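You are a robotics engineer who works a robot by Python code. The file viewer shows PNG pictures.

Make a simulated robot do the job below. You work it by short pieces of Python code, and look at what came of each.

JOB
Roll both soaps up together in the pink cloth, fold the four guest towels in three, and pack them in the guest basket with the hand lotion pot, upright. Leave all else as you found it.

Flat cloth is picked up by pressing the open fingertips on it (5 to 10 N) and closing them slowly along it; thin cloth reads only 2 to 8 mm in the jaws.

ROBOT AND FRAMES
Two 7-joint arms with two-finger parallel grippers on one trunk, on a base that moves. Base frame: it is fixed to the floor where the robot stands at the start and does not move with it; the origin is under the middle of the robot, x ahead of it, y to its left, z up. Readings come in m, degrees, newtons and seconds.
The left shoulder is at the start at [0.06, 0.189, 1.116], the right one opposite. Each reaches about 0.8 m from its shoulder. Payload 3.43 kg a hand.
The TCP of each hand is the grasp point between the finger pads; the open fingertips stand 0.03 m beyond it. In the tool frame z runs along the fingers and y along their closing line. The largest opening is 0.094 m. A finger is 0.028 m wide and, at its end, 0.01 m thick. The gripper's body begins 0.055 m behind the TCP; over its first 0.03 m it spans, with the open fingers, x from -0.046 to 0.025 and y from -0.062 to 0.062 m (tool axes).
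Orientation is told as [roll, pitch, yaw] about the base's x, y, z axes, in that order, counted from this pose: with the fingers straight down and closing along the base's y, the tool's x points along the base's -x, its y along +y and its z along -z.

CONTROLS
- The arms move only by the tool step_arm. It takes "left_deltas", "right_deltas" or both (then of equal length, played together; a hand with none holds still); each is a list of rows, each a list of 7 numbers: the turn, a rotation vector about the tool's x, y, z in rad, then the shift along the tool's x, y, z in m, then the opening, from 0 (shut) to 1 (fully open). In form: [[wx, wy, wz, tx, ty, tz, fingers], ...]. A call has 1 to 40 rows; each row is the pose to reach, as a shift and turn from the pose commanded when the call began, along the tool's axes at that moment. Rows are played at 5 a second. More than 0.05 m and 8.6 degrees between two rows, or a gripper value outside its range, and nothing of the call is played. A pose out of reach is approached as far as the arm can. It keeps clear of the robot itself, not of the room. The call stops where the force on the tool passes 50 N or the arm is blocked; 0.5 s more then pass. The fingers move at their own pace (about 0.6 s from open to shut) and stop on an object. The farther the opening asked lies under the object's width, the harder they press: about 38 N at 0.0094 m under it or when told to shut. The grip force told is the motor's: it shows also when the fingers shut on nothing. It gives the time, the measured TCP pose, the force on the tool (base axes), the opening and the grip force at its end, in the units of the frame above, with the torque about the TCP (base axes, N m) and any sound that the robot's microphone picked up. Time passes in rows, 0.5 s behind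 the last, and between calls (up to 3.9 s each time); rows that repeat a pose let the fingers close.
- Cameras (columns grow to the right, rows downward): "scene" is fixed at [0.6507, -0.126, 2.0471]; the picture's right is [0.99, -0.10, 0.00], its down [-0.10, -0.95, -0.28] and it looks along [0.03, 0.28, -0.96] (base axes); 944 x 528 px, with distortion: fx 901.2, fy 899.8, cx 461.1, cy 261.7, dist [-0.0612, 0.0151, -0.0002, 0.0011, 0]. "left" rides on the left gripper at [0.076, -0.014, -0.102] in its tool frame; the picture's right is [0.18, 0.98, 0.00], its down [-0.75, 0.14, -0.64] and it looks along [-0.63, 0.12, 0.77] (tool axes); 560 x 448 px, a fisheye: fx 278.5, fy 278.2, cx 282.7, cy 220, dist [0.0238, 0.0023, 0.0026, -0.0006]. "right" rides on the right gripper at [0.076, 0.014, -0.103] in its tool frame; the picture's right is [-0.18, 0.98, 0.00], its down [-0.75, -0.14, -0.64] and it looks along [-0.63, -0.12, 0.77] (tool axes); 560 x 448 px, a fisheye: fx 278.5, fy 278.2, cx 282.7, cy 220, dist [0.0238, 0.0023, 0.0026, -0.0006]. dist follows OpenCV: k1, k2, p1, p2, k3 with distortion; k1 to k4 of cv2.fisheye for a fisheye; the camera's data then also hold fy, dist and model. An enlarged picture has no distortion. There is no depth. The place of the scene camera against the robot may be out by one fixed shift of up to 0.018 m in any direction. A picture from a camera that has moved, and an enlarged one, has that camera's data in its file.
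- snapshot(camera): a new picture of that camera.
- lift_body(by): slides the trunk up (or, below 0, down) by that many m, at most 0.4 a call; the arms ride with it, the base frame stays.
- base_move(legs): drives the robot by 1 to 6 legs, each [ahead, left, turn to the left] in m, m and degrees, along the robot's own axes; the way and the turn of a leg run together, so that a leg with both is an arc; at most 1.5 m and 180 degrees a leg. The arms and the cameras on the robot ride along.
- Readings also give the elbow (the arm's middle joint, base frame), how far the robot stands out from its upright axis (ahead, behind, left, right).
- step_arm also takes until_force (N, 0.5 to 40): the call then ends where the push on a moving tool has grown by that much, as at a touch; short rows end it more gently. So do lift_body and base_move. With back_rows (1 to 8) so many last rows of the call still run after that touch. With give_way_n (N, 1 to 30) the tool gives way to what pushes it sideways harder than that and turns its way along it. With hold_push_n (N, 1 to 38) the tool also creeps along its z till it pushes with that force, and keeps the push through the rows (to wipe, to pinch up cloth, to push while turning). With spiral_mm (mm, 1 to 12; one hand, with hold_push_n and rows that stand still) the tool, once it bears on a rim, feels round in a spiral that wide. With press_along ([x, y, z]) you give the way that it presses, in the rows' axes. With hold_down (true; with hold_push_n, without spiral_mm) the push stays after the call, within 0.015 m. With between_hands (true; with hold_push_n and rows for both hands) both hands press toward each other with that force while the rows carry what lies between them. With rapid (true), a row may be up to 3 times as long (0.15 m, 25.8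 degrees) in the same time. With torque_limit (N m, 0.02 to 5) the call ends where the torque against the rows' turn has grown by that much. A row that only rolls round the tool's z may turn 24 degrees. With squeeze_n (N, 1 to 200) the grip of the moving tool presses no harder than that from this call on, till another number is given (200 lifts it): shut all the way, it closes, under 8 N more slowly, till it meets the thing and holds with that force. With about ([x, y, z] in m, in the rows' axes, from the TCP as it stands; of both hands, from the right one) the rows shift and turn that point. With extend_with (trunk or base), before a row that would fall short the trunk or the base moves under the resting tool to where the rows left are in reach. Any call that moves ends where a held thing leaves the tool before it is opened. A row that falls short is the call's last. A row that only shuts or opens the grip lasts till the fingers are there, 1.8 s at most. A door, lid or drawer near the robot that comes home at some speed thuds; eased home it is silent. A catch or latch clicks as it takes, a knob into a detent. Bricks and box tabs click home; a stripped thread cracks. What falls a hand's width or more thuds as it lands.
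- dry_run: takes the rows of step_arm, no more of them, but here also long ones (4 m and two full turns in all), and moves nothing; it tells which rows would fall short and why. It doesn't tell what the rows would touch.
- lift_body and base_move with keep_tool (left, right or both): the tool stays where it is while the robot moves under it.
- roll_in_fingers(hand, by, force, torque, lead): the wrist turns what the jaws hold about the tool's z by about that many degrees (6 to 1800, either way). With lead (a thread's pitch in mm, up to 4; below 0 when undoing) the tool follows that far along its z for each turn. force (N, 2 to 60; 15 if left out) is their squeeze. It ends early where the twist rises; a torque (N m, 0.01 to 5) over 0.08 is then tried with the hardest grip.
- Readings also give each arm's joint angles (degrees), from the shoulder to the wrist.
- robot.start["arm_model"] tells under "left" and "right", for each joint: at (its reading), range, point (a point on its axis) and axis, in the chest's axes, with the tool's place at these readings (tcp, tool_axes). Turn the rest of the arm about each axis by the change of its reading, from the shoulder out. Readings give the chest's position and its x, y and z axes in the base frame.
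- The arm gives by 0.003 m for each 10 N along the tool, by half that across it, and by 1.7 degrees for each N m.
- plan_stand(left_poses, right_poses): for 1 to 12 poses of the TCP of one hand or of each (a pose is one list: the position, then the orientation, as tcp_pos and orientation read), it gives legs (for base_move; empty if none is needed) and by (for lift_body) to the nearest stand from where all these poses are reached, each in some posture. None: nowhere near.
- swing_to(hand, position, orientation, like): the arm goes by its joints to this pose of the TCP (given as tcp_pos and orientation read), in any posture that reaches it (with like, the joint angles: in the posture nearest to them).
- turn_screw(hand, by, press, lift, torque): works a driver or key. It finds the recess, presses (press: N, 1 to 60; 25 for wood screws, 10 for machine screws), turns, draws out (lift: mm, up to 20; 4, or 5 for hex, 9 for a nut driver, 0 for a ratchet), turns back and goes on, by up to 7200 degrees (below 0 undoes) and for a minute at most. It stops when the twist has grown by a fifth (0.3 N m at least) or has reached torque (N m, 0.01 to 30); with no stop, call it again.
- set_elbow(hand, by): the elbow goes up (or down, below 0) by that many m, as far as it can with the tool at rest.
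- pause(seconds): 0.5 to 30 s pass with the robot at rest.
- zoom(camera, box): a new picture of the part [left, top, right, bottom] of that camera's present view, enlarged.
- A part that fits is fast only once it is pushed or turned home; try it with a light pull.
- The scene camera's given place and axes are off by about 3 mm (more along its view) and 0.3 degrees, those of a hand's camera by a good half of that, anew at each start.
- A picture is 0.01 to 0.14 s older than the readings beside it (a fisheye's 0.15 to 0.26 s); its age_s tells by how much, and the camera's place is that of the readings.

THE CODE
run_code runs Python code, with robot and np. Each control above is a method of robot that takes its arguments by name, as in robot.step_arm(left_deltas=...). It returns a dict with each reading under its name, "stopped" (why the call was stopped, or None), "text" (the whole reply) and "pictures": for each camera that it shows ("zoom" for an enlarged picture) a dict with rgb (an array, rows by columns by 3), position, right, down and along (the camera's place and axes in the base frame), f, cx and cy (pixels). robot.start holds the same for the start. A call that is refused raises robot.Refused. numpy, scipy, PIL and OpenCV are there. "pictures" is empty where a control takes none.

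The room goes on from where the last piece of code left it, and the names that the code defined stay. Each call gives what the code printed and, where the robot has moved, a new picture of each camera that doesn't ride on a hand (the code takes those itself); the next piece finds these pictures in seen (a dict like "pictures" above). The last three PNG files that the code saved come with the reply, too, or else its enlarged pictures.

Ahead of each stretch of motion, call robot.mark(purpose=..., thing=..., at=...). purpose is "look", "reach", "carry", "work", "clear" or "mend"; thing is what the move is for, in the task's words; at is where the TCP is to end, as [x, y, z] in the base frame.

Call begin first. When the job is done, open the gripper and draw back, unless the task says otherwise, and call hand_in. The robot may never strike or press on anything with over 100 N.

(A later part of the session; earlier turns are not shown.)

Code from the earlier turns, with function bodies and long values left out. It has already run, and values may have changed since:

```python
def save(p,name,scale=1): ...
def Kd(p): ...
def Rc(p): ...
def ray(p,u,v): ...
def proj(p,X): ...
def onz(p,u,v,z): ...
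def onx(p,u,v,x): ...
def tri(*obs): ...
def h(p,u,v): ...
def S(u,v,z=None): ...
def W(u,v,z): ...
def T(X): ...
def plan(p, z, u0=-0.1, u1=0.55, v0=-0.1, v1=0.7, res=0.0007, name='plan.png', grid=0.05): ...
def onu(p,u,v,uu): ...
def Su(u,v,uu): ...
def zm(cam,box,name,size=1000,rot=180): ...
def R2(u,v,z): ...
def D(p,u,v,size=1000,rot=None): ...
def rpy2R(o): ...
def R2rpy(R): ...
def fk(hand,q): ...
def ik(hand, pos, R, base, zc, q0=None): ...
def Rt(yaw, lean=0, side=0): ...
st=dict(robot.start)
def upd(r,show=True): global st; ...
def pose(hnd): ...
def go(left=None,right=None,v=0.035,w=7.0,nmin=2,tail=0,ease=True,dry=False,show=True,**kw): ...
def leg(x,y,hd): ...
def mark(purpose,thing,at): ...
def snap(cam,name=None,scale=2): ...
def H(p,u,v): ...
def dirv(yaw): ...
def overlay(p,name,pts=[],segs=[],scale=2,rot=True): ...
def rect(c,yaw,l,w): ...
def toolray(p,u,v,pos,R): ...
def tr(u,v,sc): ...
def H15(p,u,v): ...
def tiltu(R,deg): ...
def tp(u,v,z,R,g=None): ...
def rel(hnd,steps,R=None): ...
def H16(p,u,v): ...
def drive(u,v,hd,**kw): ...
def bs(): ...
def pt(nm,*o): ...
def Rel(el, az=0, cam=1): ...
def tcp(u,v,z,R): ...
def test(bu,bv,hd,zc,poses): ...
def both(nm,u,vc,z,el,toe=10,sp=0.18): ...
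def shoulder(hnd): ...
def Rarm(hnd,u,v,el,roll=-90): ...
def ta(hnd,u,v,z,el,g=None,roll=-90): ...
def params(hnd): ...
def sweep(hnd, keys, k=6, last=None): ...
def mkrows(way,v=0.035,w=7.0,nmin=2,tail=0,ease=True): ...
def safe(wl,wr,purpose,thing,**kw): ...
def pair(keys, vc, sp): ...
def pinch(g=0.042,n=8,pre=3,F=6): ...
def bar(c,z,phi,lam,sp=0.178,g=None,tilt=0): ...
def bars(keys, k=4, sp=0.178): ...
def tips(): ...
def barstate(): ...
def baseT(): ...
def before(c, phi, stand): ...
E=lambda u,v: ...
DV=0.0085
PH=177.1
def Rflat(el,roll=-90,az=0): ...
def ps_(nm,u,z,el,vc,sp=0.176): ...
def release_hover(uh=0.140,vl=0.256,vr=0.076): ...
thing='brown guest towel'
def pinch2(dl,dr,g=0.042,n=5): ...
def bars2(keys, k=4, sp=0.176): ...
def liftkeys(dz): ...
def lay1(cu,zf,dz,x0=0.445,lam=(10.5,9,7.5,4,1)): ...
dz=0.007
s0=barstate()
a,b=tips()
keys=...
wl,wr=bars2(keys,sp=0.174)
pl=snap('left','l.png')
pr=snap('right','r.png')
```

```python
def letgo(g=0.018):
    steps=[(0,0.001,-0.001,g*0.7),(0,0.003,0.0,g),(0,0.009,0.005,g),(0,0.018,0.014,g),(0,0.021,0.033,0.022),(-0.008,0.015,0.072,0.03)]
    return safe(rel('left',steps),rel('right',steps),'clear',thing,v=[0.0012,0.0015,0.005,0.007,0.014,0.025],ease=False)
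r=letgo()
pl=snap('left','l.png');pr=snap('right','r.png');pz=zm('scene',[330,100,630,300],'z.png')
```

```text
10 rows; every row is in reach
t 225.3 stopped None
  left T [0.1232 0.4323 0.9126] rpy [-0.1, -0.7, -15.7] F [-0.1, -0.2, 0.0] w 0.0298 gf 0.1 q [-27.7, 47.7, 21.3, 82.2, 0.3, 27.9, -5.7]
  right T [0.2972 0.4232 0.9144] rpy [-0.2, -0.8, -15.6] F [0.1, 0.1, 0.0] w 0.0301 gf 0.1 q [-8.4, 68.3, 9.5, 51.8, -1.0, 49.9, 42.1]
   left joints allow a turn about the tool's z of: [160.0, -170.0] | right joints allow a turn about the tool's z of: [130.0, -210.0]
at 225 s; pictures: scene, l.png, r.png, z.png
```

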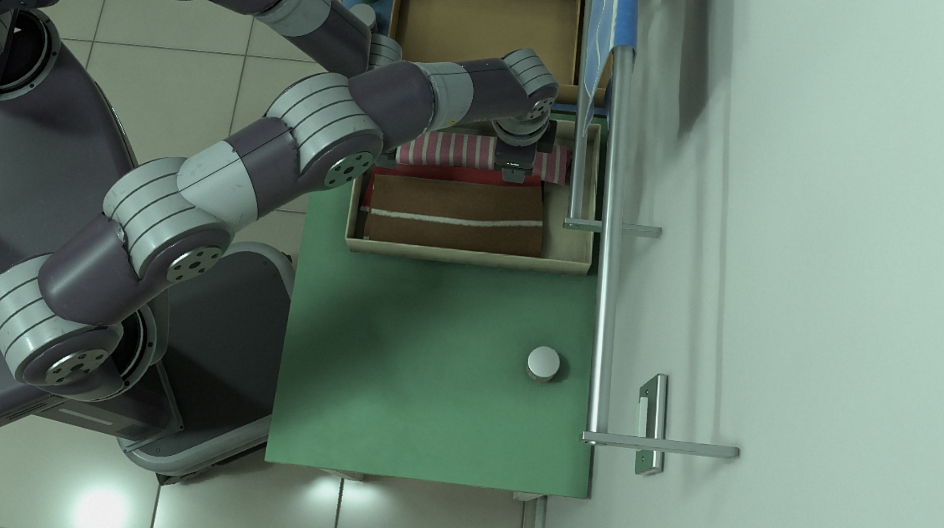

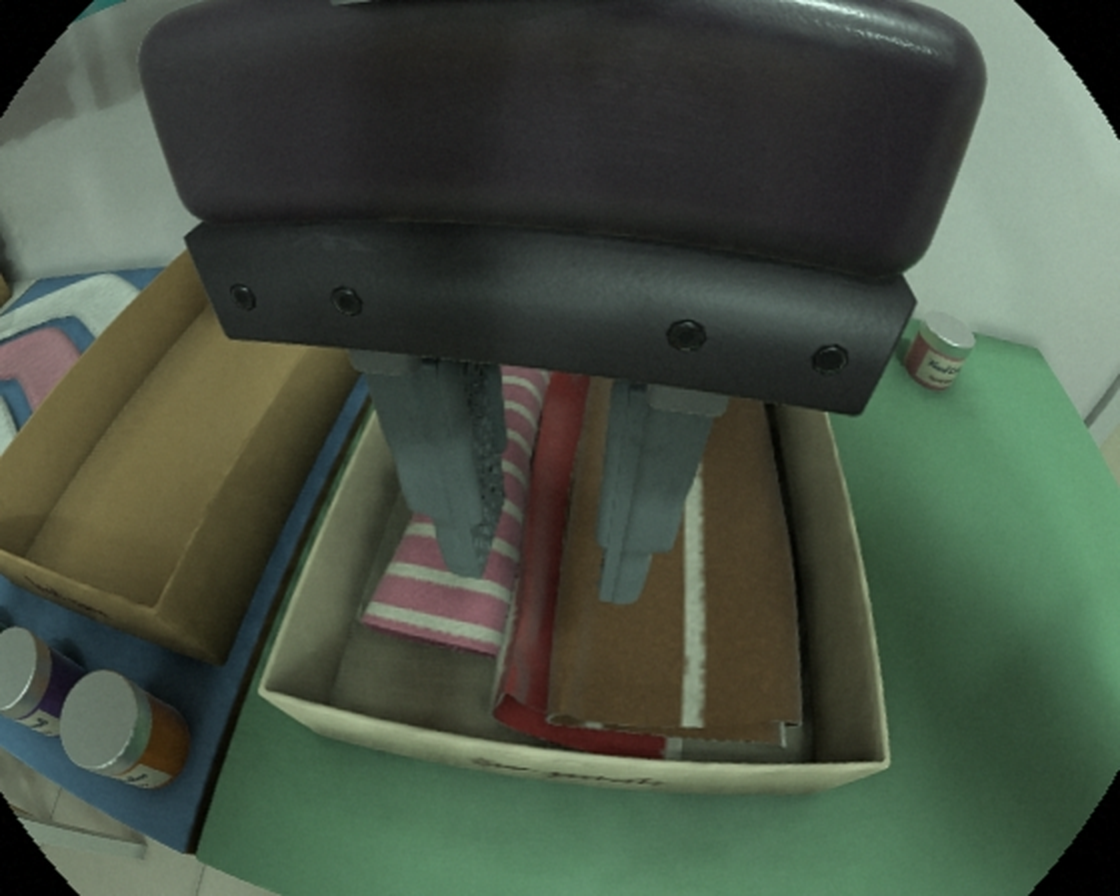

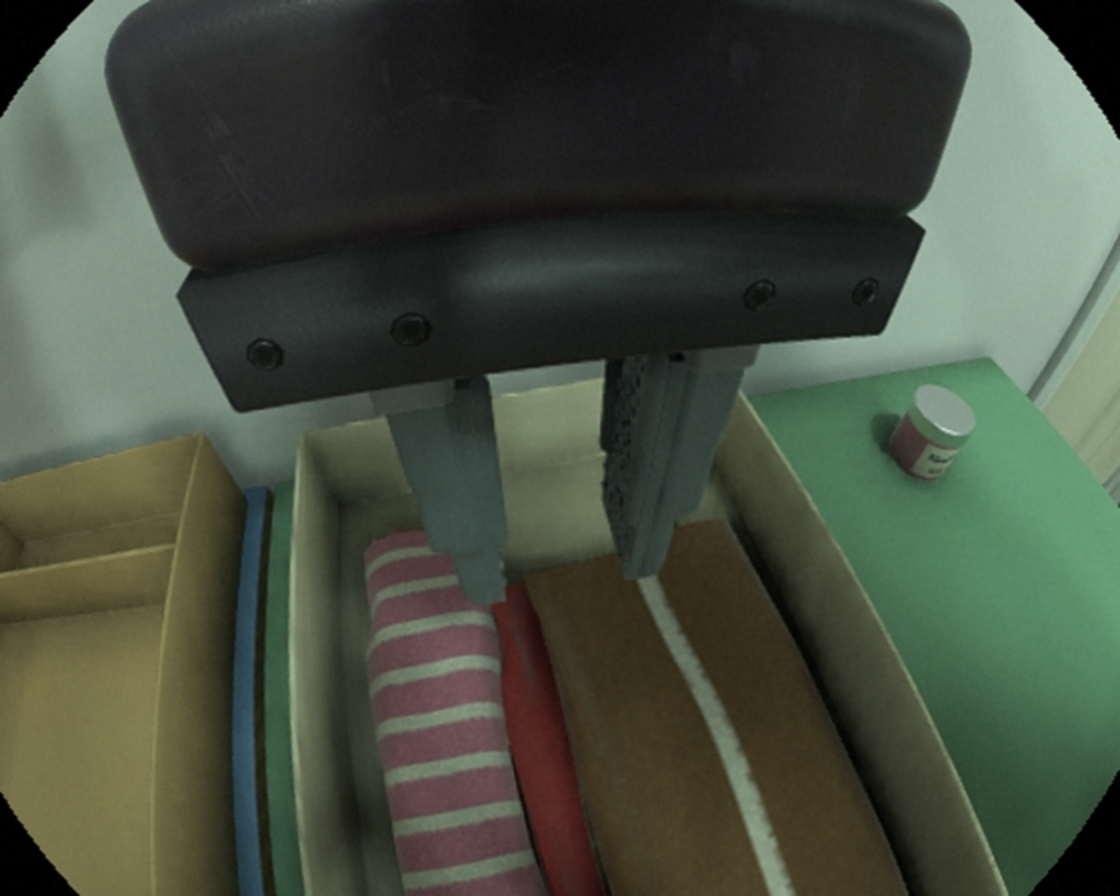

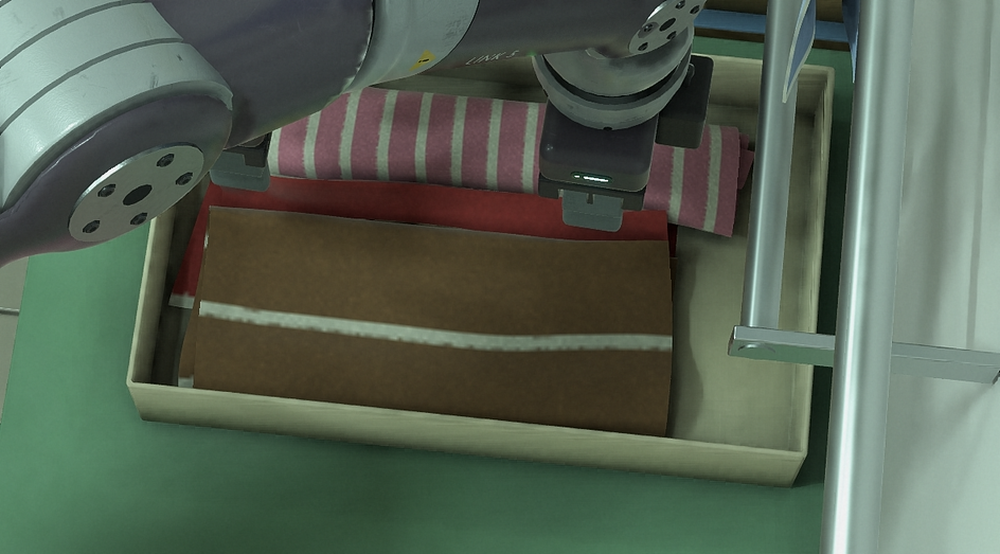

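```python
thing='blue guest towel';vc=0.420
mark('reach',thing,W(0.29,vc+0.09,1.24))
r=drive(-0.435,vc,0)
print(tips())
def upswing(vc):
    a,b=tips()
    wl=sweep('left',[(0.085,vc+0.078,0.97,-58,-50,0.04),(0.17,vc+0.088,1.10,-12,-85,0.055),(0.25,vc+0.088,1.205,24,-90,0.066),(0.313,vc+0.088,1.257,40,-90,0.066)])
    wr=sweep('right',[(0.16,vc-0.097,0.97,-62,-68,0.04),(0.19,vc-0.088,1.10,-12,-88,0.055),(0.25,vc-0.088,1.205,24,-90,0.066),(0.313,vc-0.088,1.257,40,-90,0.066)])
    print('nearest',min(round(float(np.linalg.norm(a[0]-b[0])),3) for a,b in zip(wl,wr)))
    return safe(wl,wr,'reach',thing,v=0.04,w=7.5)
if r['stopped'] is None:
    r=upswing(vc)
    pl=snap('left','l.png');pr=snap('right','r.png');print(tips())
```

```text
t 227.8 stopped None
  left T [0.0198 0.3972 0.9122] rpy [-0.1, -0.7, -46.3] F [0.1, 0.0, -0.1] w 0.0298 gf 0.0 q [-27.7, 47.7, 21.3, 82.2, 0.3, 27.9, -5.6]
  right T [0.1657 0.3005 0.9142] rpy [-0.3, -0.8, -46.2] F [0.2, 0.1, 0.1] w 0.0301 gf 0.1 q [-8.4, 68.3, 9.5, 51.7, -1.0, 50.0, 42.0]
base T [-0.4332  0.4189] hd -0.5 chest z 1.2076
[array([0.0201, 0.3969, 0.8822]), array([0.166 , 0.3001, 0.8842])]
nearest 0.178
23 rows; every row is in reach
t 233.2 stopped None
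  left T [0.2899 0.512  1.2383] rpy [130.0, -0.1, -110.9] F [-0.3, -3.0, -0.9] w 0.0648 gf 0.1 q [-7.7, 55.6, 30.0, 49.4, 0.0, -85.1, -89.9]
  right T [0.2898 0.3291 1.2383] rpy [129.9, -0.1, -93.9] F [-0.9, 0.3, 2.5] w 0.0648 gf 0.1 q [-9.0, 56.5, 29.4, 48.1, -0.3, -84.1, 90.1]
   left joints allow a turn about the tool's z of: [80.0, -260.0] | right joints allow a turn about the tool's z of: [80.0, -260.0]
[array([0.3126, 0.5088, 1.2576]), array([0.3125, 0.3326, 1.2575])]
at 233 s; pictures: scene, l.png, r.png
```

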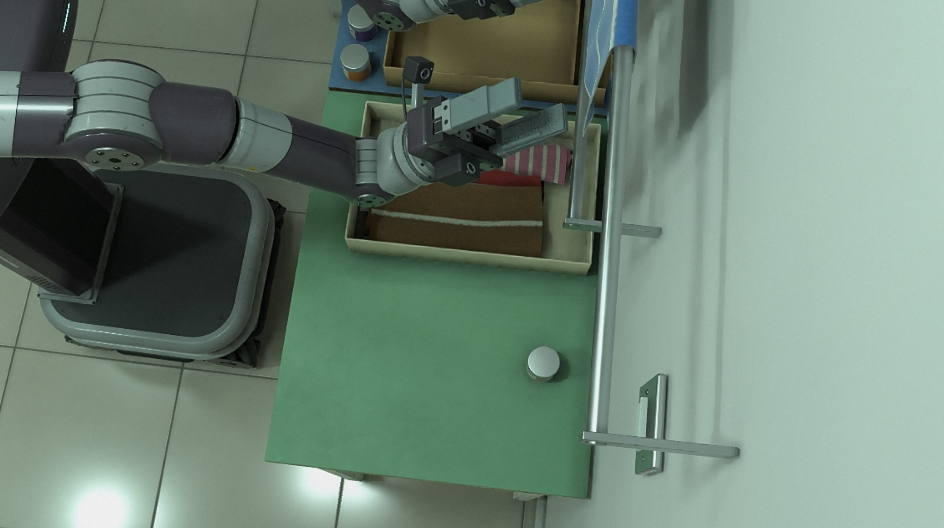

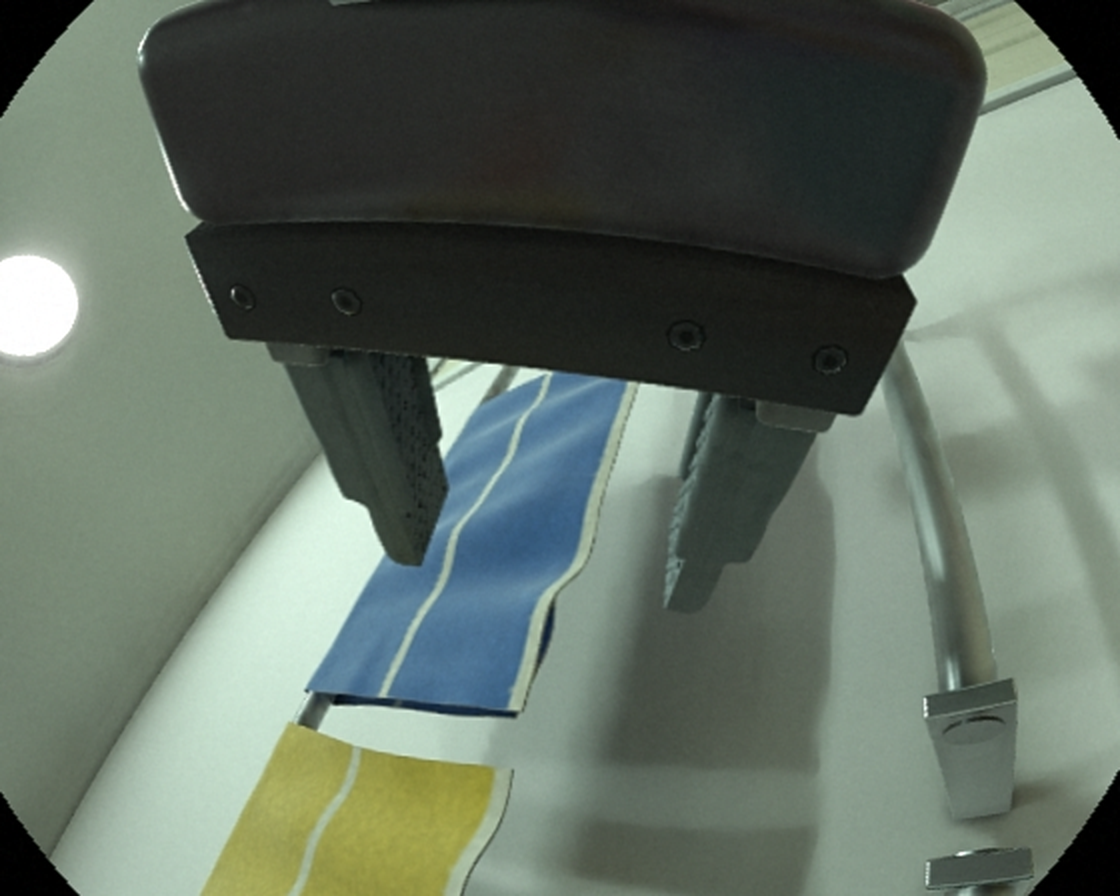

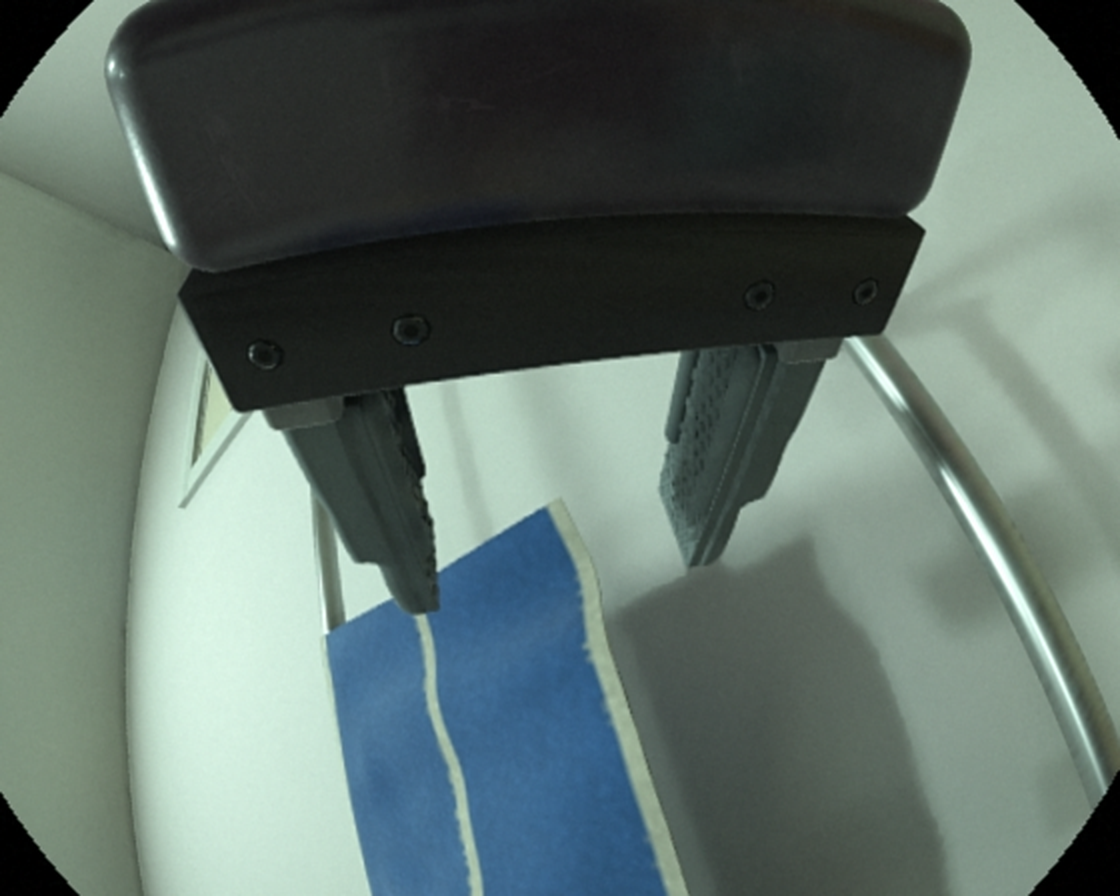

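```python
ps=snap('scene');pz=zm('scene',[555,10,655,150],'z.png',900);b=zm('left',[245,70,345,190],'zl.png',900)
X,e=tri(H(pr,561,498),(ps,585.5,124));print('right corner',T(X),e)
for uu in (0.345,0.355,0.365):
    print(uu,'R',T(onu(*H(pr,561,498),uu)),T(onu(*H(pr,602,600),uu)),'L',T(onu(*H(pl,523,711),uu)),T(onu(*H(pl,548,610),uu)),T(onu(*H(pl,590,555),uu)))
print('back',[T(onu(*H(pl,516,716),uu)) for uu in (0.365,0.375,0.385)],[T(onu(*H(pl,555,620),uu)) for uu in (0.365,0.375,0.385)])
print('yellow corner',[T(onu(*H(pl,513,770),uu)) for uu in (0.345,0.355,0.365)])
print('lower rail end',[T(onz(*H(pl,968,692),z)) for z in (1.147,1.157,1.167)])
```

```text
right corner [0.3529 0.3073 1.2763] [0.0104, 0.0104]
0.345 R [0.345  0.3014 1.2688] [0.345  0.3417 1.2665] L [0.345  0.5411 1.2835] [0.345  0.5024 1.2879] [0.345  0.4808 1.276 ]
0.355 R [0.355  0.2956 1.2744] [0.355  0.3385 1.2719] L [0.355  0.5362 1.2944] [0.355  0.4941 1.2991] [0.355  0.4706 1.2862]
0.365 R [0.365  0.2897 1.2799] [0.365  0.3353 1.2772] L [0.365  0.5313 1.3052] [0.365  0.4858 1.3103] [0.365  0.4603 1.2963]
back [array([0.365 , 0.5333, 1.3078]), array([0.375 , 0.5285, 1.3189]), array([0.385 , 0.5238, 1.3299])] [array([0.365 , 0.4915, 1.3044]), array([0.375 , 0.4836, 1.3152]), array([0.385 , 0.4756, 1.326 ])]
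yellow corner [array([0.345 , 0.5605, 1.2794]), array([0.355 , 0.5573, 1.2899]), array([0.365 , 0.5541, 1.3004])]
lower rail end [array([-0.649 ,  0.9769,  1.147 ]), array([-0.0154,  0.7035,  1.157 ]), array([0.6183, 0.4302, 1.167 ])]
at 233 s; pictures: z.png, zl.png
```

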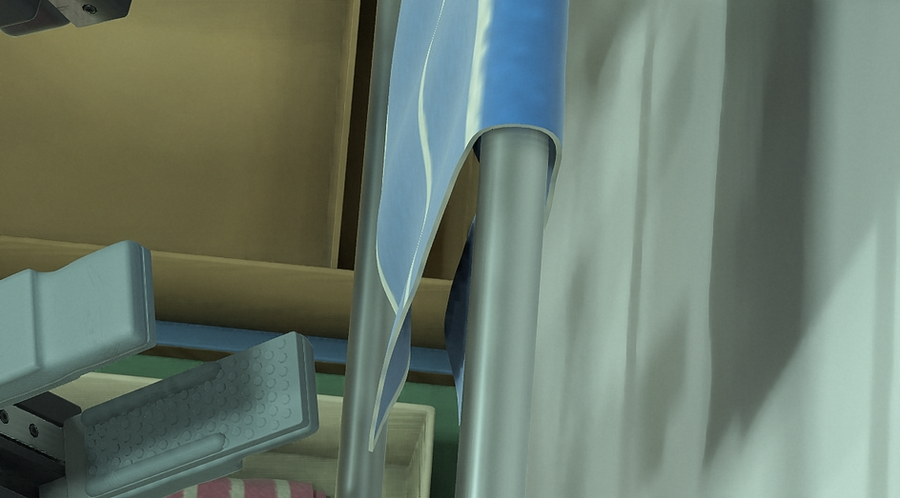

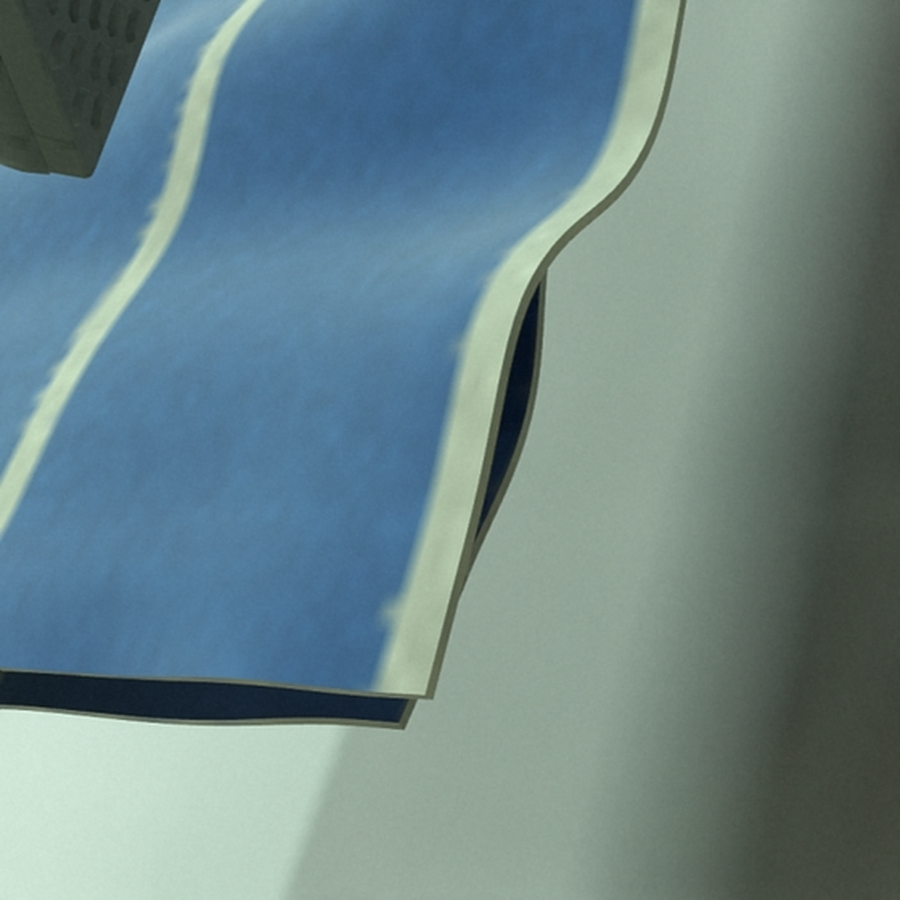

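```python
def hemgrip(L,Rr):
    wl=sweep('left',[(L[0]-0.002,L[1],L[2]-0.001,40,-90,0.066),(*L,40,-90,0.0)],k=2)
    wr=sweep('right',[(Rr[0]-0.002,Rr[1],Rr[2]-0.001,40,-90,0.066),(*Rr,40,-90,0.0)],k=2)
    return safe(wl,wr,'reach',thing,v=[0.018,0.0013],ease=False,tail=0,squeeze_n=20)
r=hemgrip((0.351,0.509,1.299),(0.364,0.333,1.293))
pl=snap('left','l.png');pr=snap('right','r.png');print(tips())
```

```text
6 rows; every row is in reach
t 234.8 stopped None
  left T [0.3285 0.5115 1.2788] rpy [130.1, -0.1, -110.4] F [-1.0, -2.8, -1.2] w 0.045 gf 0.0 q [-7.3, 61.4, 21.2, 41.0, 0.1, -73.9, -90.1]
  right T [0.3415 0.3294 1.2735] rpy [130.1, 0.3, -95.0] F [-1.0, 0.1, 2.6] w 0.045 gf 0.7 q [-8.7, 69.1, 15.8, 34.1, 0.6, -69.3, 89.7]
   left joints allow a turn about the tool's z of: [80.0, -260.0] | right joints allow a turn about the tool's z of: [80.0, -260.0]
[array([0.3513, 0.5084, 1.2981]), array([0.3642, 0.3323, 1.2928])]
at 236 s; pictures: scene, l.png, r.png
```

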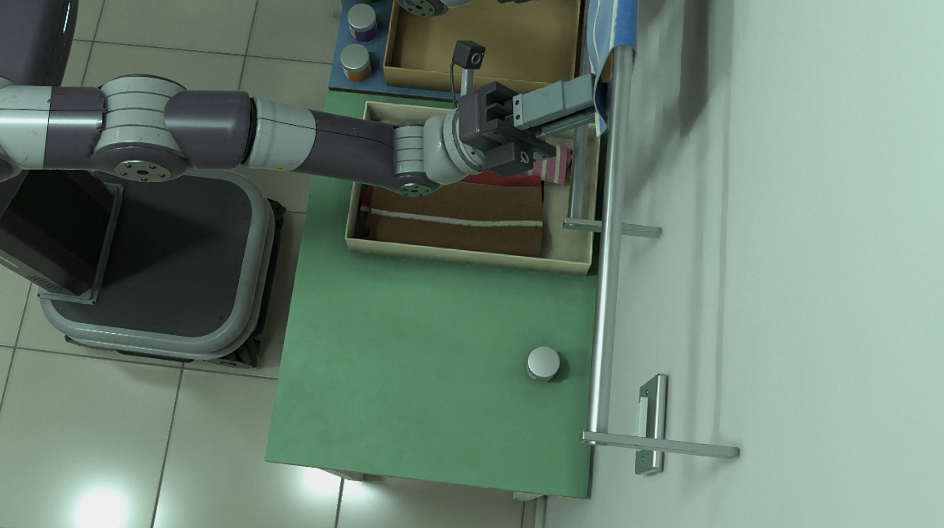

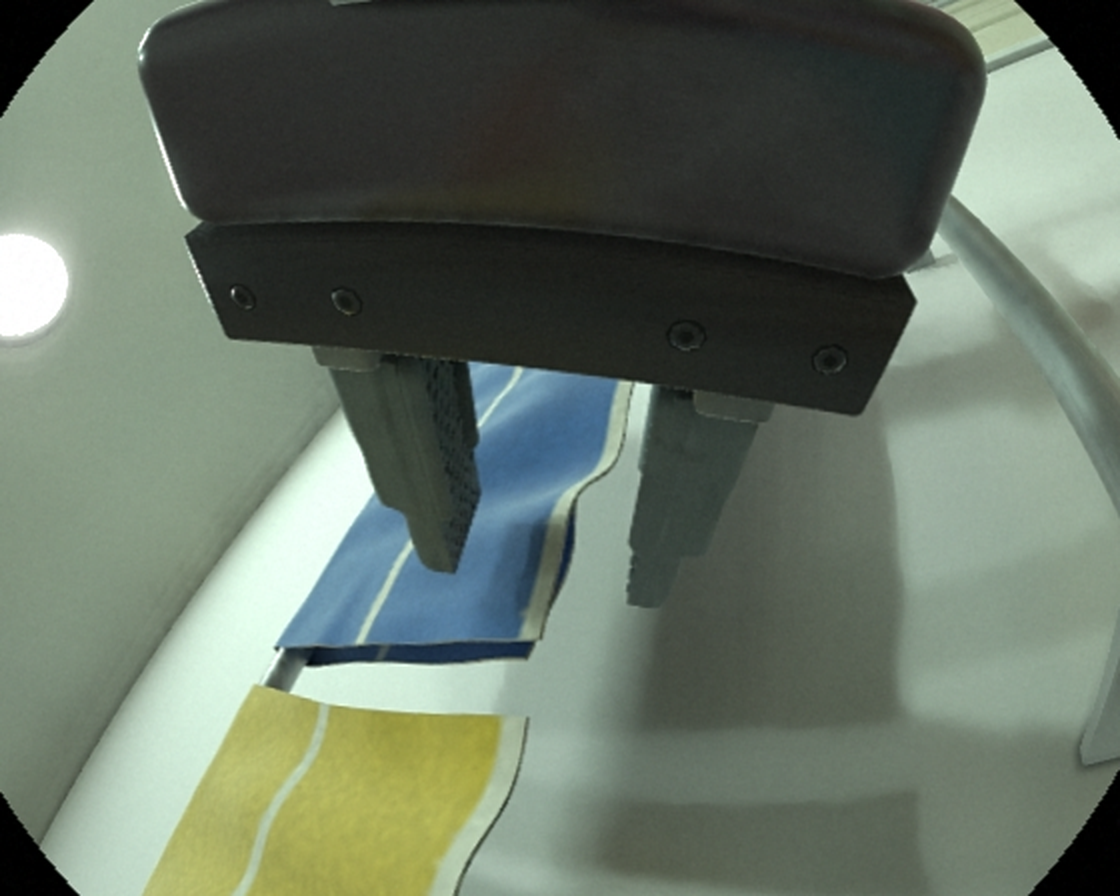

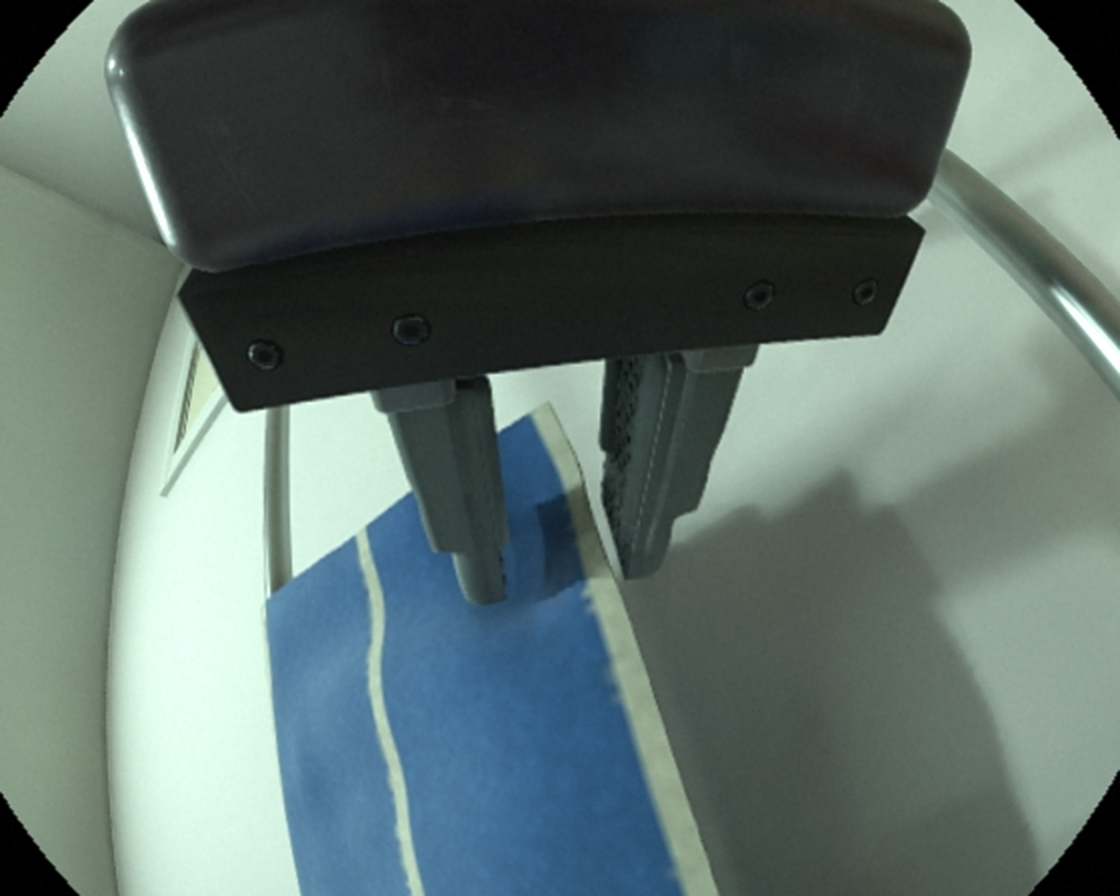

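```python
q=robot.snapshot(camera='left');print(q['text'][:900]);pl=snap('left','l.png');pr=snap('right','r.png');b=zm('left',[245,70,345,190],'zl.png',900)
```

```text
taken
at 237 s; pictures: l.png, r.png, zl.png
```

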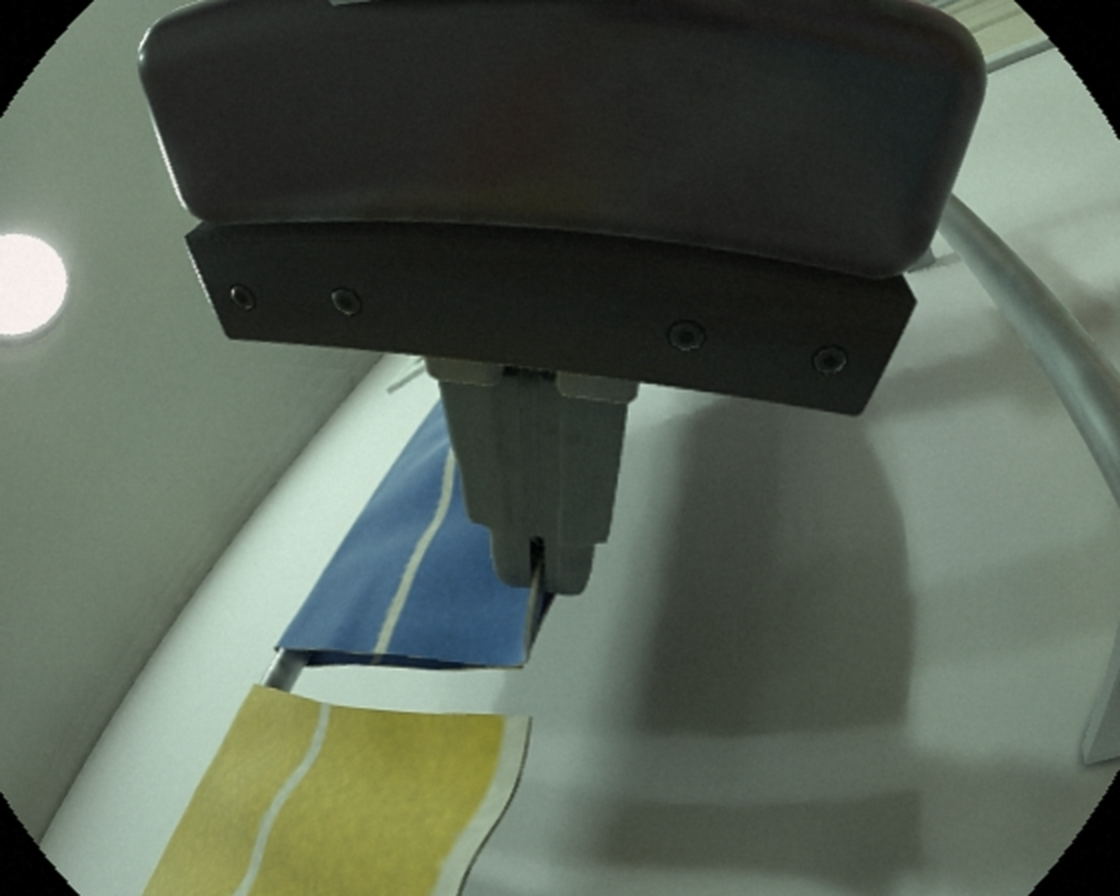

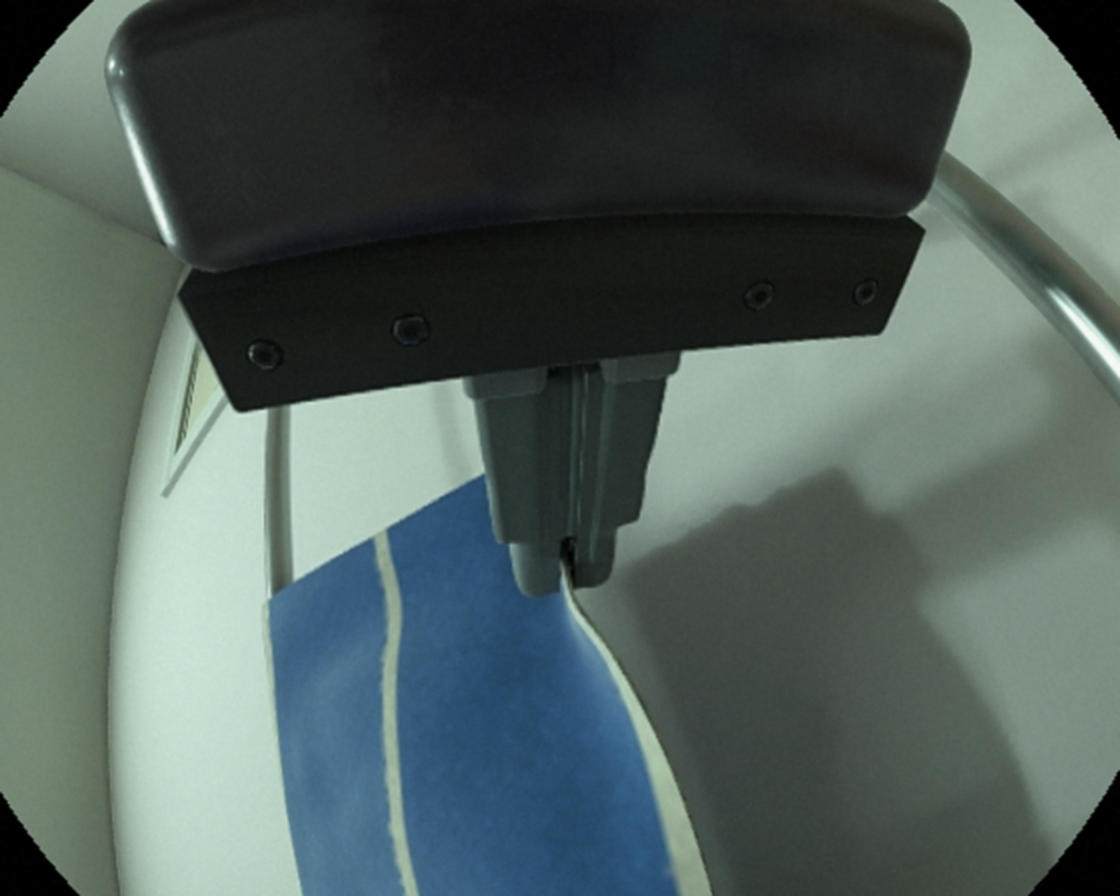

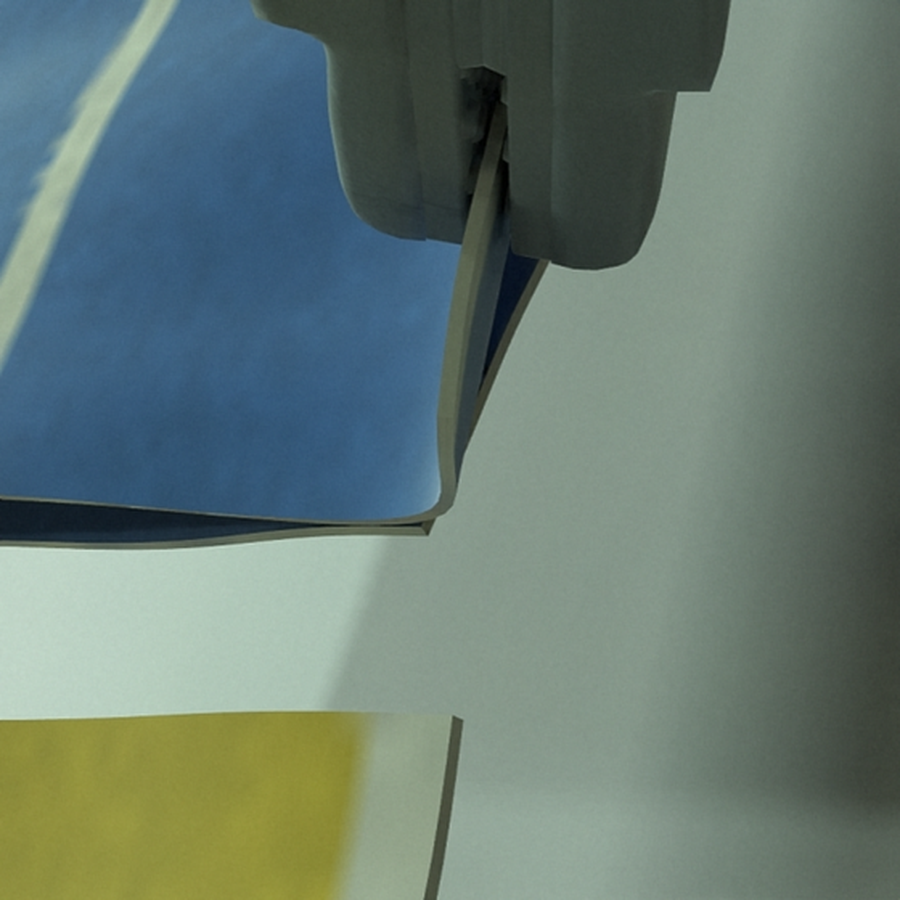

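```python
wl,wr=pair([(0.30,1.285,30),(0.17,1.25,0),(0.06,1.205,-28),(-0.005,1.135,-43)],0.42,0.175)
r=safe(wl,wr,'carry',thing,v=0.03,w=6.5)
if r['stopped'] is None and min(st['left_gripper_width'],st['right_gripper_width'])>0.001:
    mark('carry',thing,W(-0.025,0.25,1.155))
    r=drive(-0.435,0.16,0)
pl=snap('left','l.png');print(tips())
```

```text
16 rows; every row is in reach
t 241.7 stopped None
  left T [-0.0261  0.5143  1.1556] rpy [47.1, -0.1, -118.2] F [-3.0, -1.7, 1.1] w 0.0019 gf 19.1 q [-14.3, -9.7, 23.1, 137.2, -1.9, -17.8, -88.6]
  right T [-0.0254  0.3245  1.1543] rpy [47.1, -0.3, -86.8] F [-0.7, 0.3, -0.4] w 0.0019 gf 19.2 q [-15.5, -17.8, 36.4, 128.4, -1.6, -14.1, 90.8]
   left joints allow a turn about the tool's z of: [80.0, -260.0] | right joints allow a turn about the tool's z of: [80.0, -260.0]
t 243.9 stopped None
  left T [-0.0291  0.2589  1.1561] rpy [47.1, -0.2, -117.8] F [-2.8, -1.7, 0.8] w 0.0019 gf 19.1 q [-14.3, -9.7, 23.1, 137.1, -1.8, -17.6, -88.7]
  right T [-0.0281  0.0696  1.1549] rpy [47.0, -0.4, -86.4] F [-0.8, 0.0, -0.5] w 0.0019 gf 19.6 q [-15.6, -17.9, 36.4, 128.5, -1.3, -14.0, 90.5]
base T [-0.4342  0.1603] hd -0.6 chest z 1.2114
[array([-0.0079,  0.253 ,  1.1357]), array([-0.007 ,  0.0756,  1.1344])]
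at 244 s; pictures: scene, l.png
```

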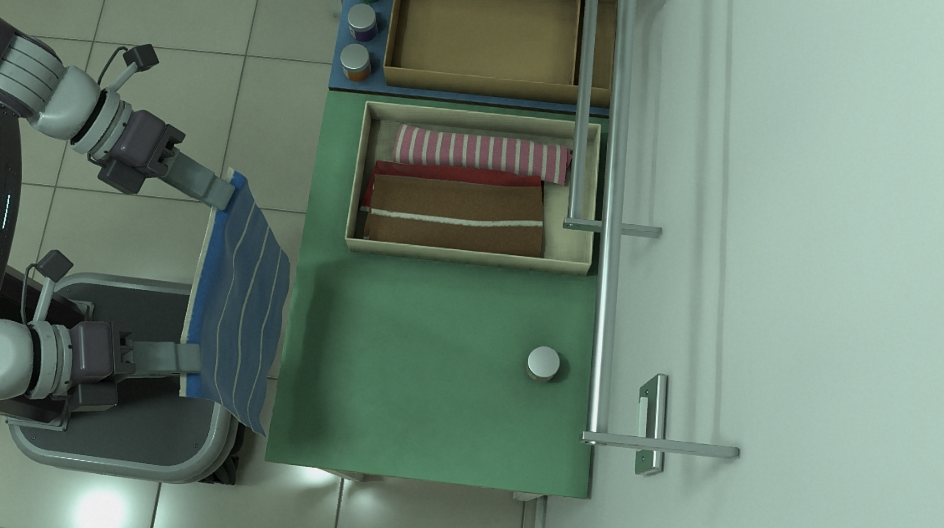

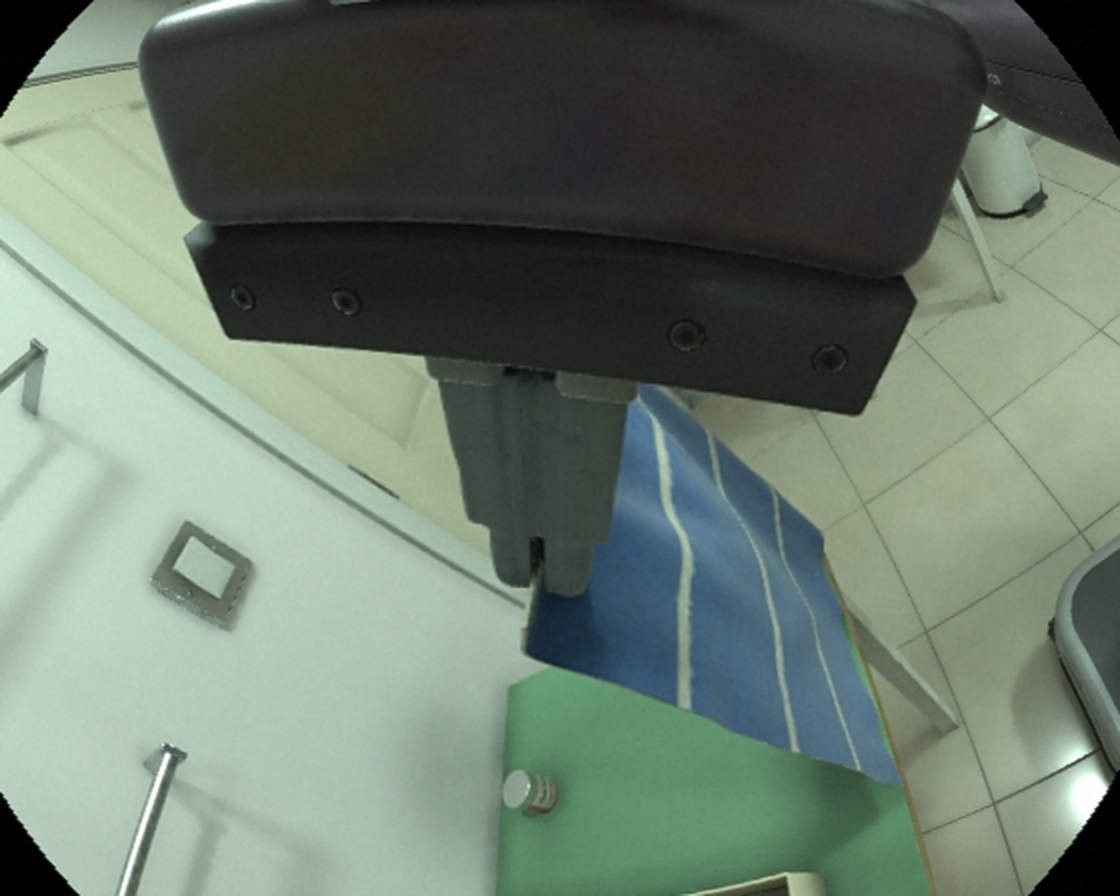

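```python
wl,wr=pair([(-0.022,1.06,-47),(0.0,0.975,-52),(0.11,0.875,-62),(0.222,0.808,-72)],0.165,0.175)
r=safe(wl,wr,'work',thing,v=0.03,w=6.5)
if r['stopped'] is None: r=release_hover(0.135,0.256,0.076)
pl=snap('left','l.png');pr=snap('right','r.png');print(tips())
plan(snap('scene'),0.781,-0.05,0.32,0.0,0.34,res=0.0004,grid=0.02)
```

```text
17 rows; every row is in reach
t 250.7 stopped None
  left T [0.2123 0.2523 0.8375] rpy [18.1, 0.2, -111.9] F [-1.1, -0.1, 0.3] w 0.0019 gf 18.9 q [-9.2, 81.0, 8.0, 47.2, -0.6, 25.7, -89.4]
  right T [0.2125 0.0741 0.8361] rpy [18.1, 0.0, -92.6] F [-0.5, -0.3, -0.4] w 0.0019 gf 19.4 q [-10.2, 80.9, 10.4, 43.5, 0.0, 26.9, 90.1]
   left joints allow a turn about the tool's z of: [80.0, -260.0] | right joints allow a turn about the tool's z of: [80.0, -260.0]
11 rows; every row is in reach
t 253.3 stopped None
  left T [0.135  0.2557 0.8445] rpy [0.0, 0.1, -102.6] F [0.4, -0.1, 0.3] w 0.0428 gf 0.1 q [-10.2, 74.4, 9.9, 55.5, -0.1, 39.9, -79.6]
  right T [0.1348 0.0765 0.8454] rpy [-0.3, -0.1, -102.9] F [0.4, 0.0, 0.2] w 0.0425 gf 0.1 q [-12.0, 74.4, 11.9, 51.8, -0.1, 42.1, 102.2]
   left joints allow a turn about the tool's z of: [90.0, -250.0] | right joints allow a turn about the tool's z of: [70.0, -270.0]
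[array([0.135 , 0.2557, 0.8145]), array([0.1347, 0.0765, 0.8154])]
at 253 s; pictures: scene, l.png, r.png, plan.png
```

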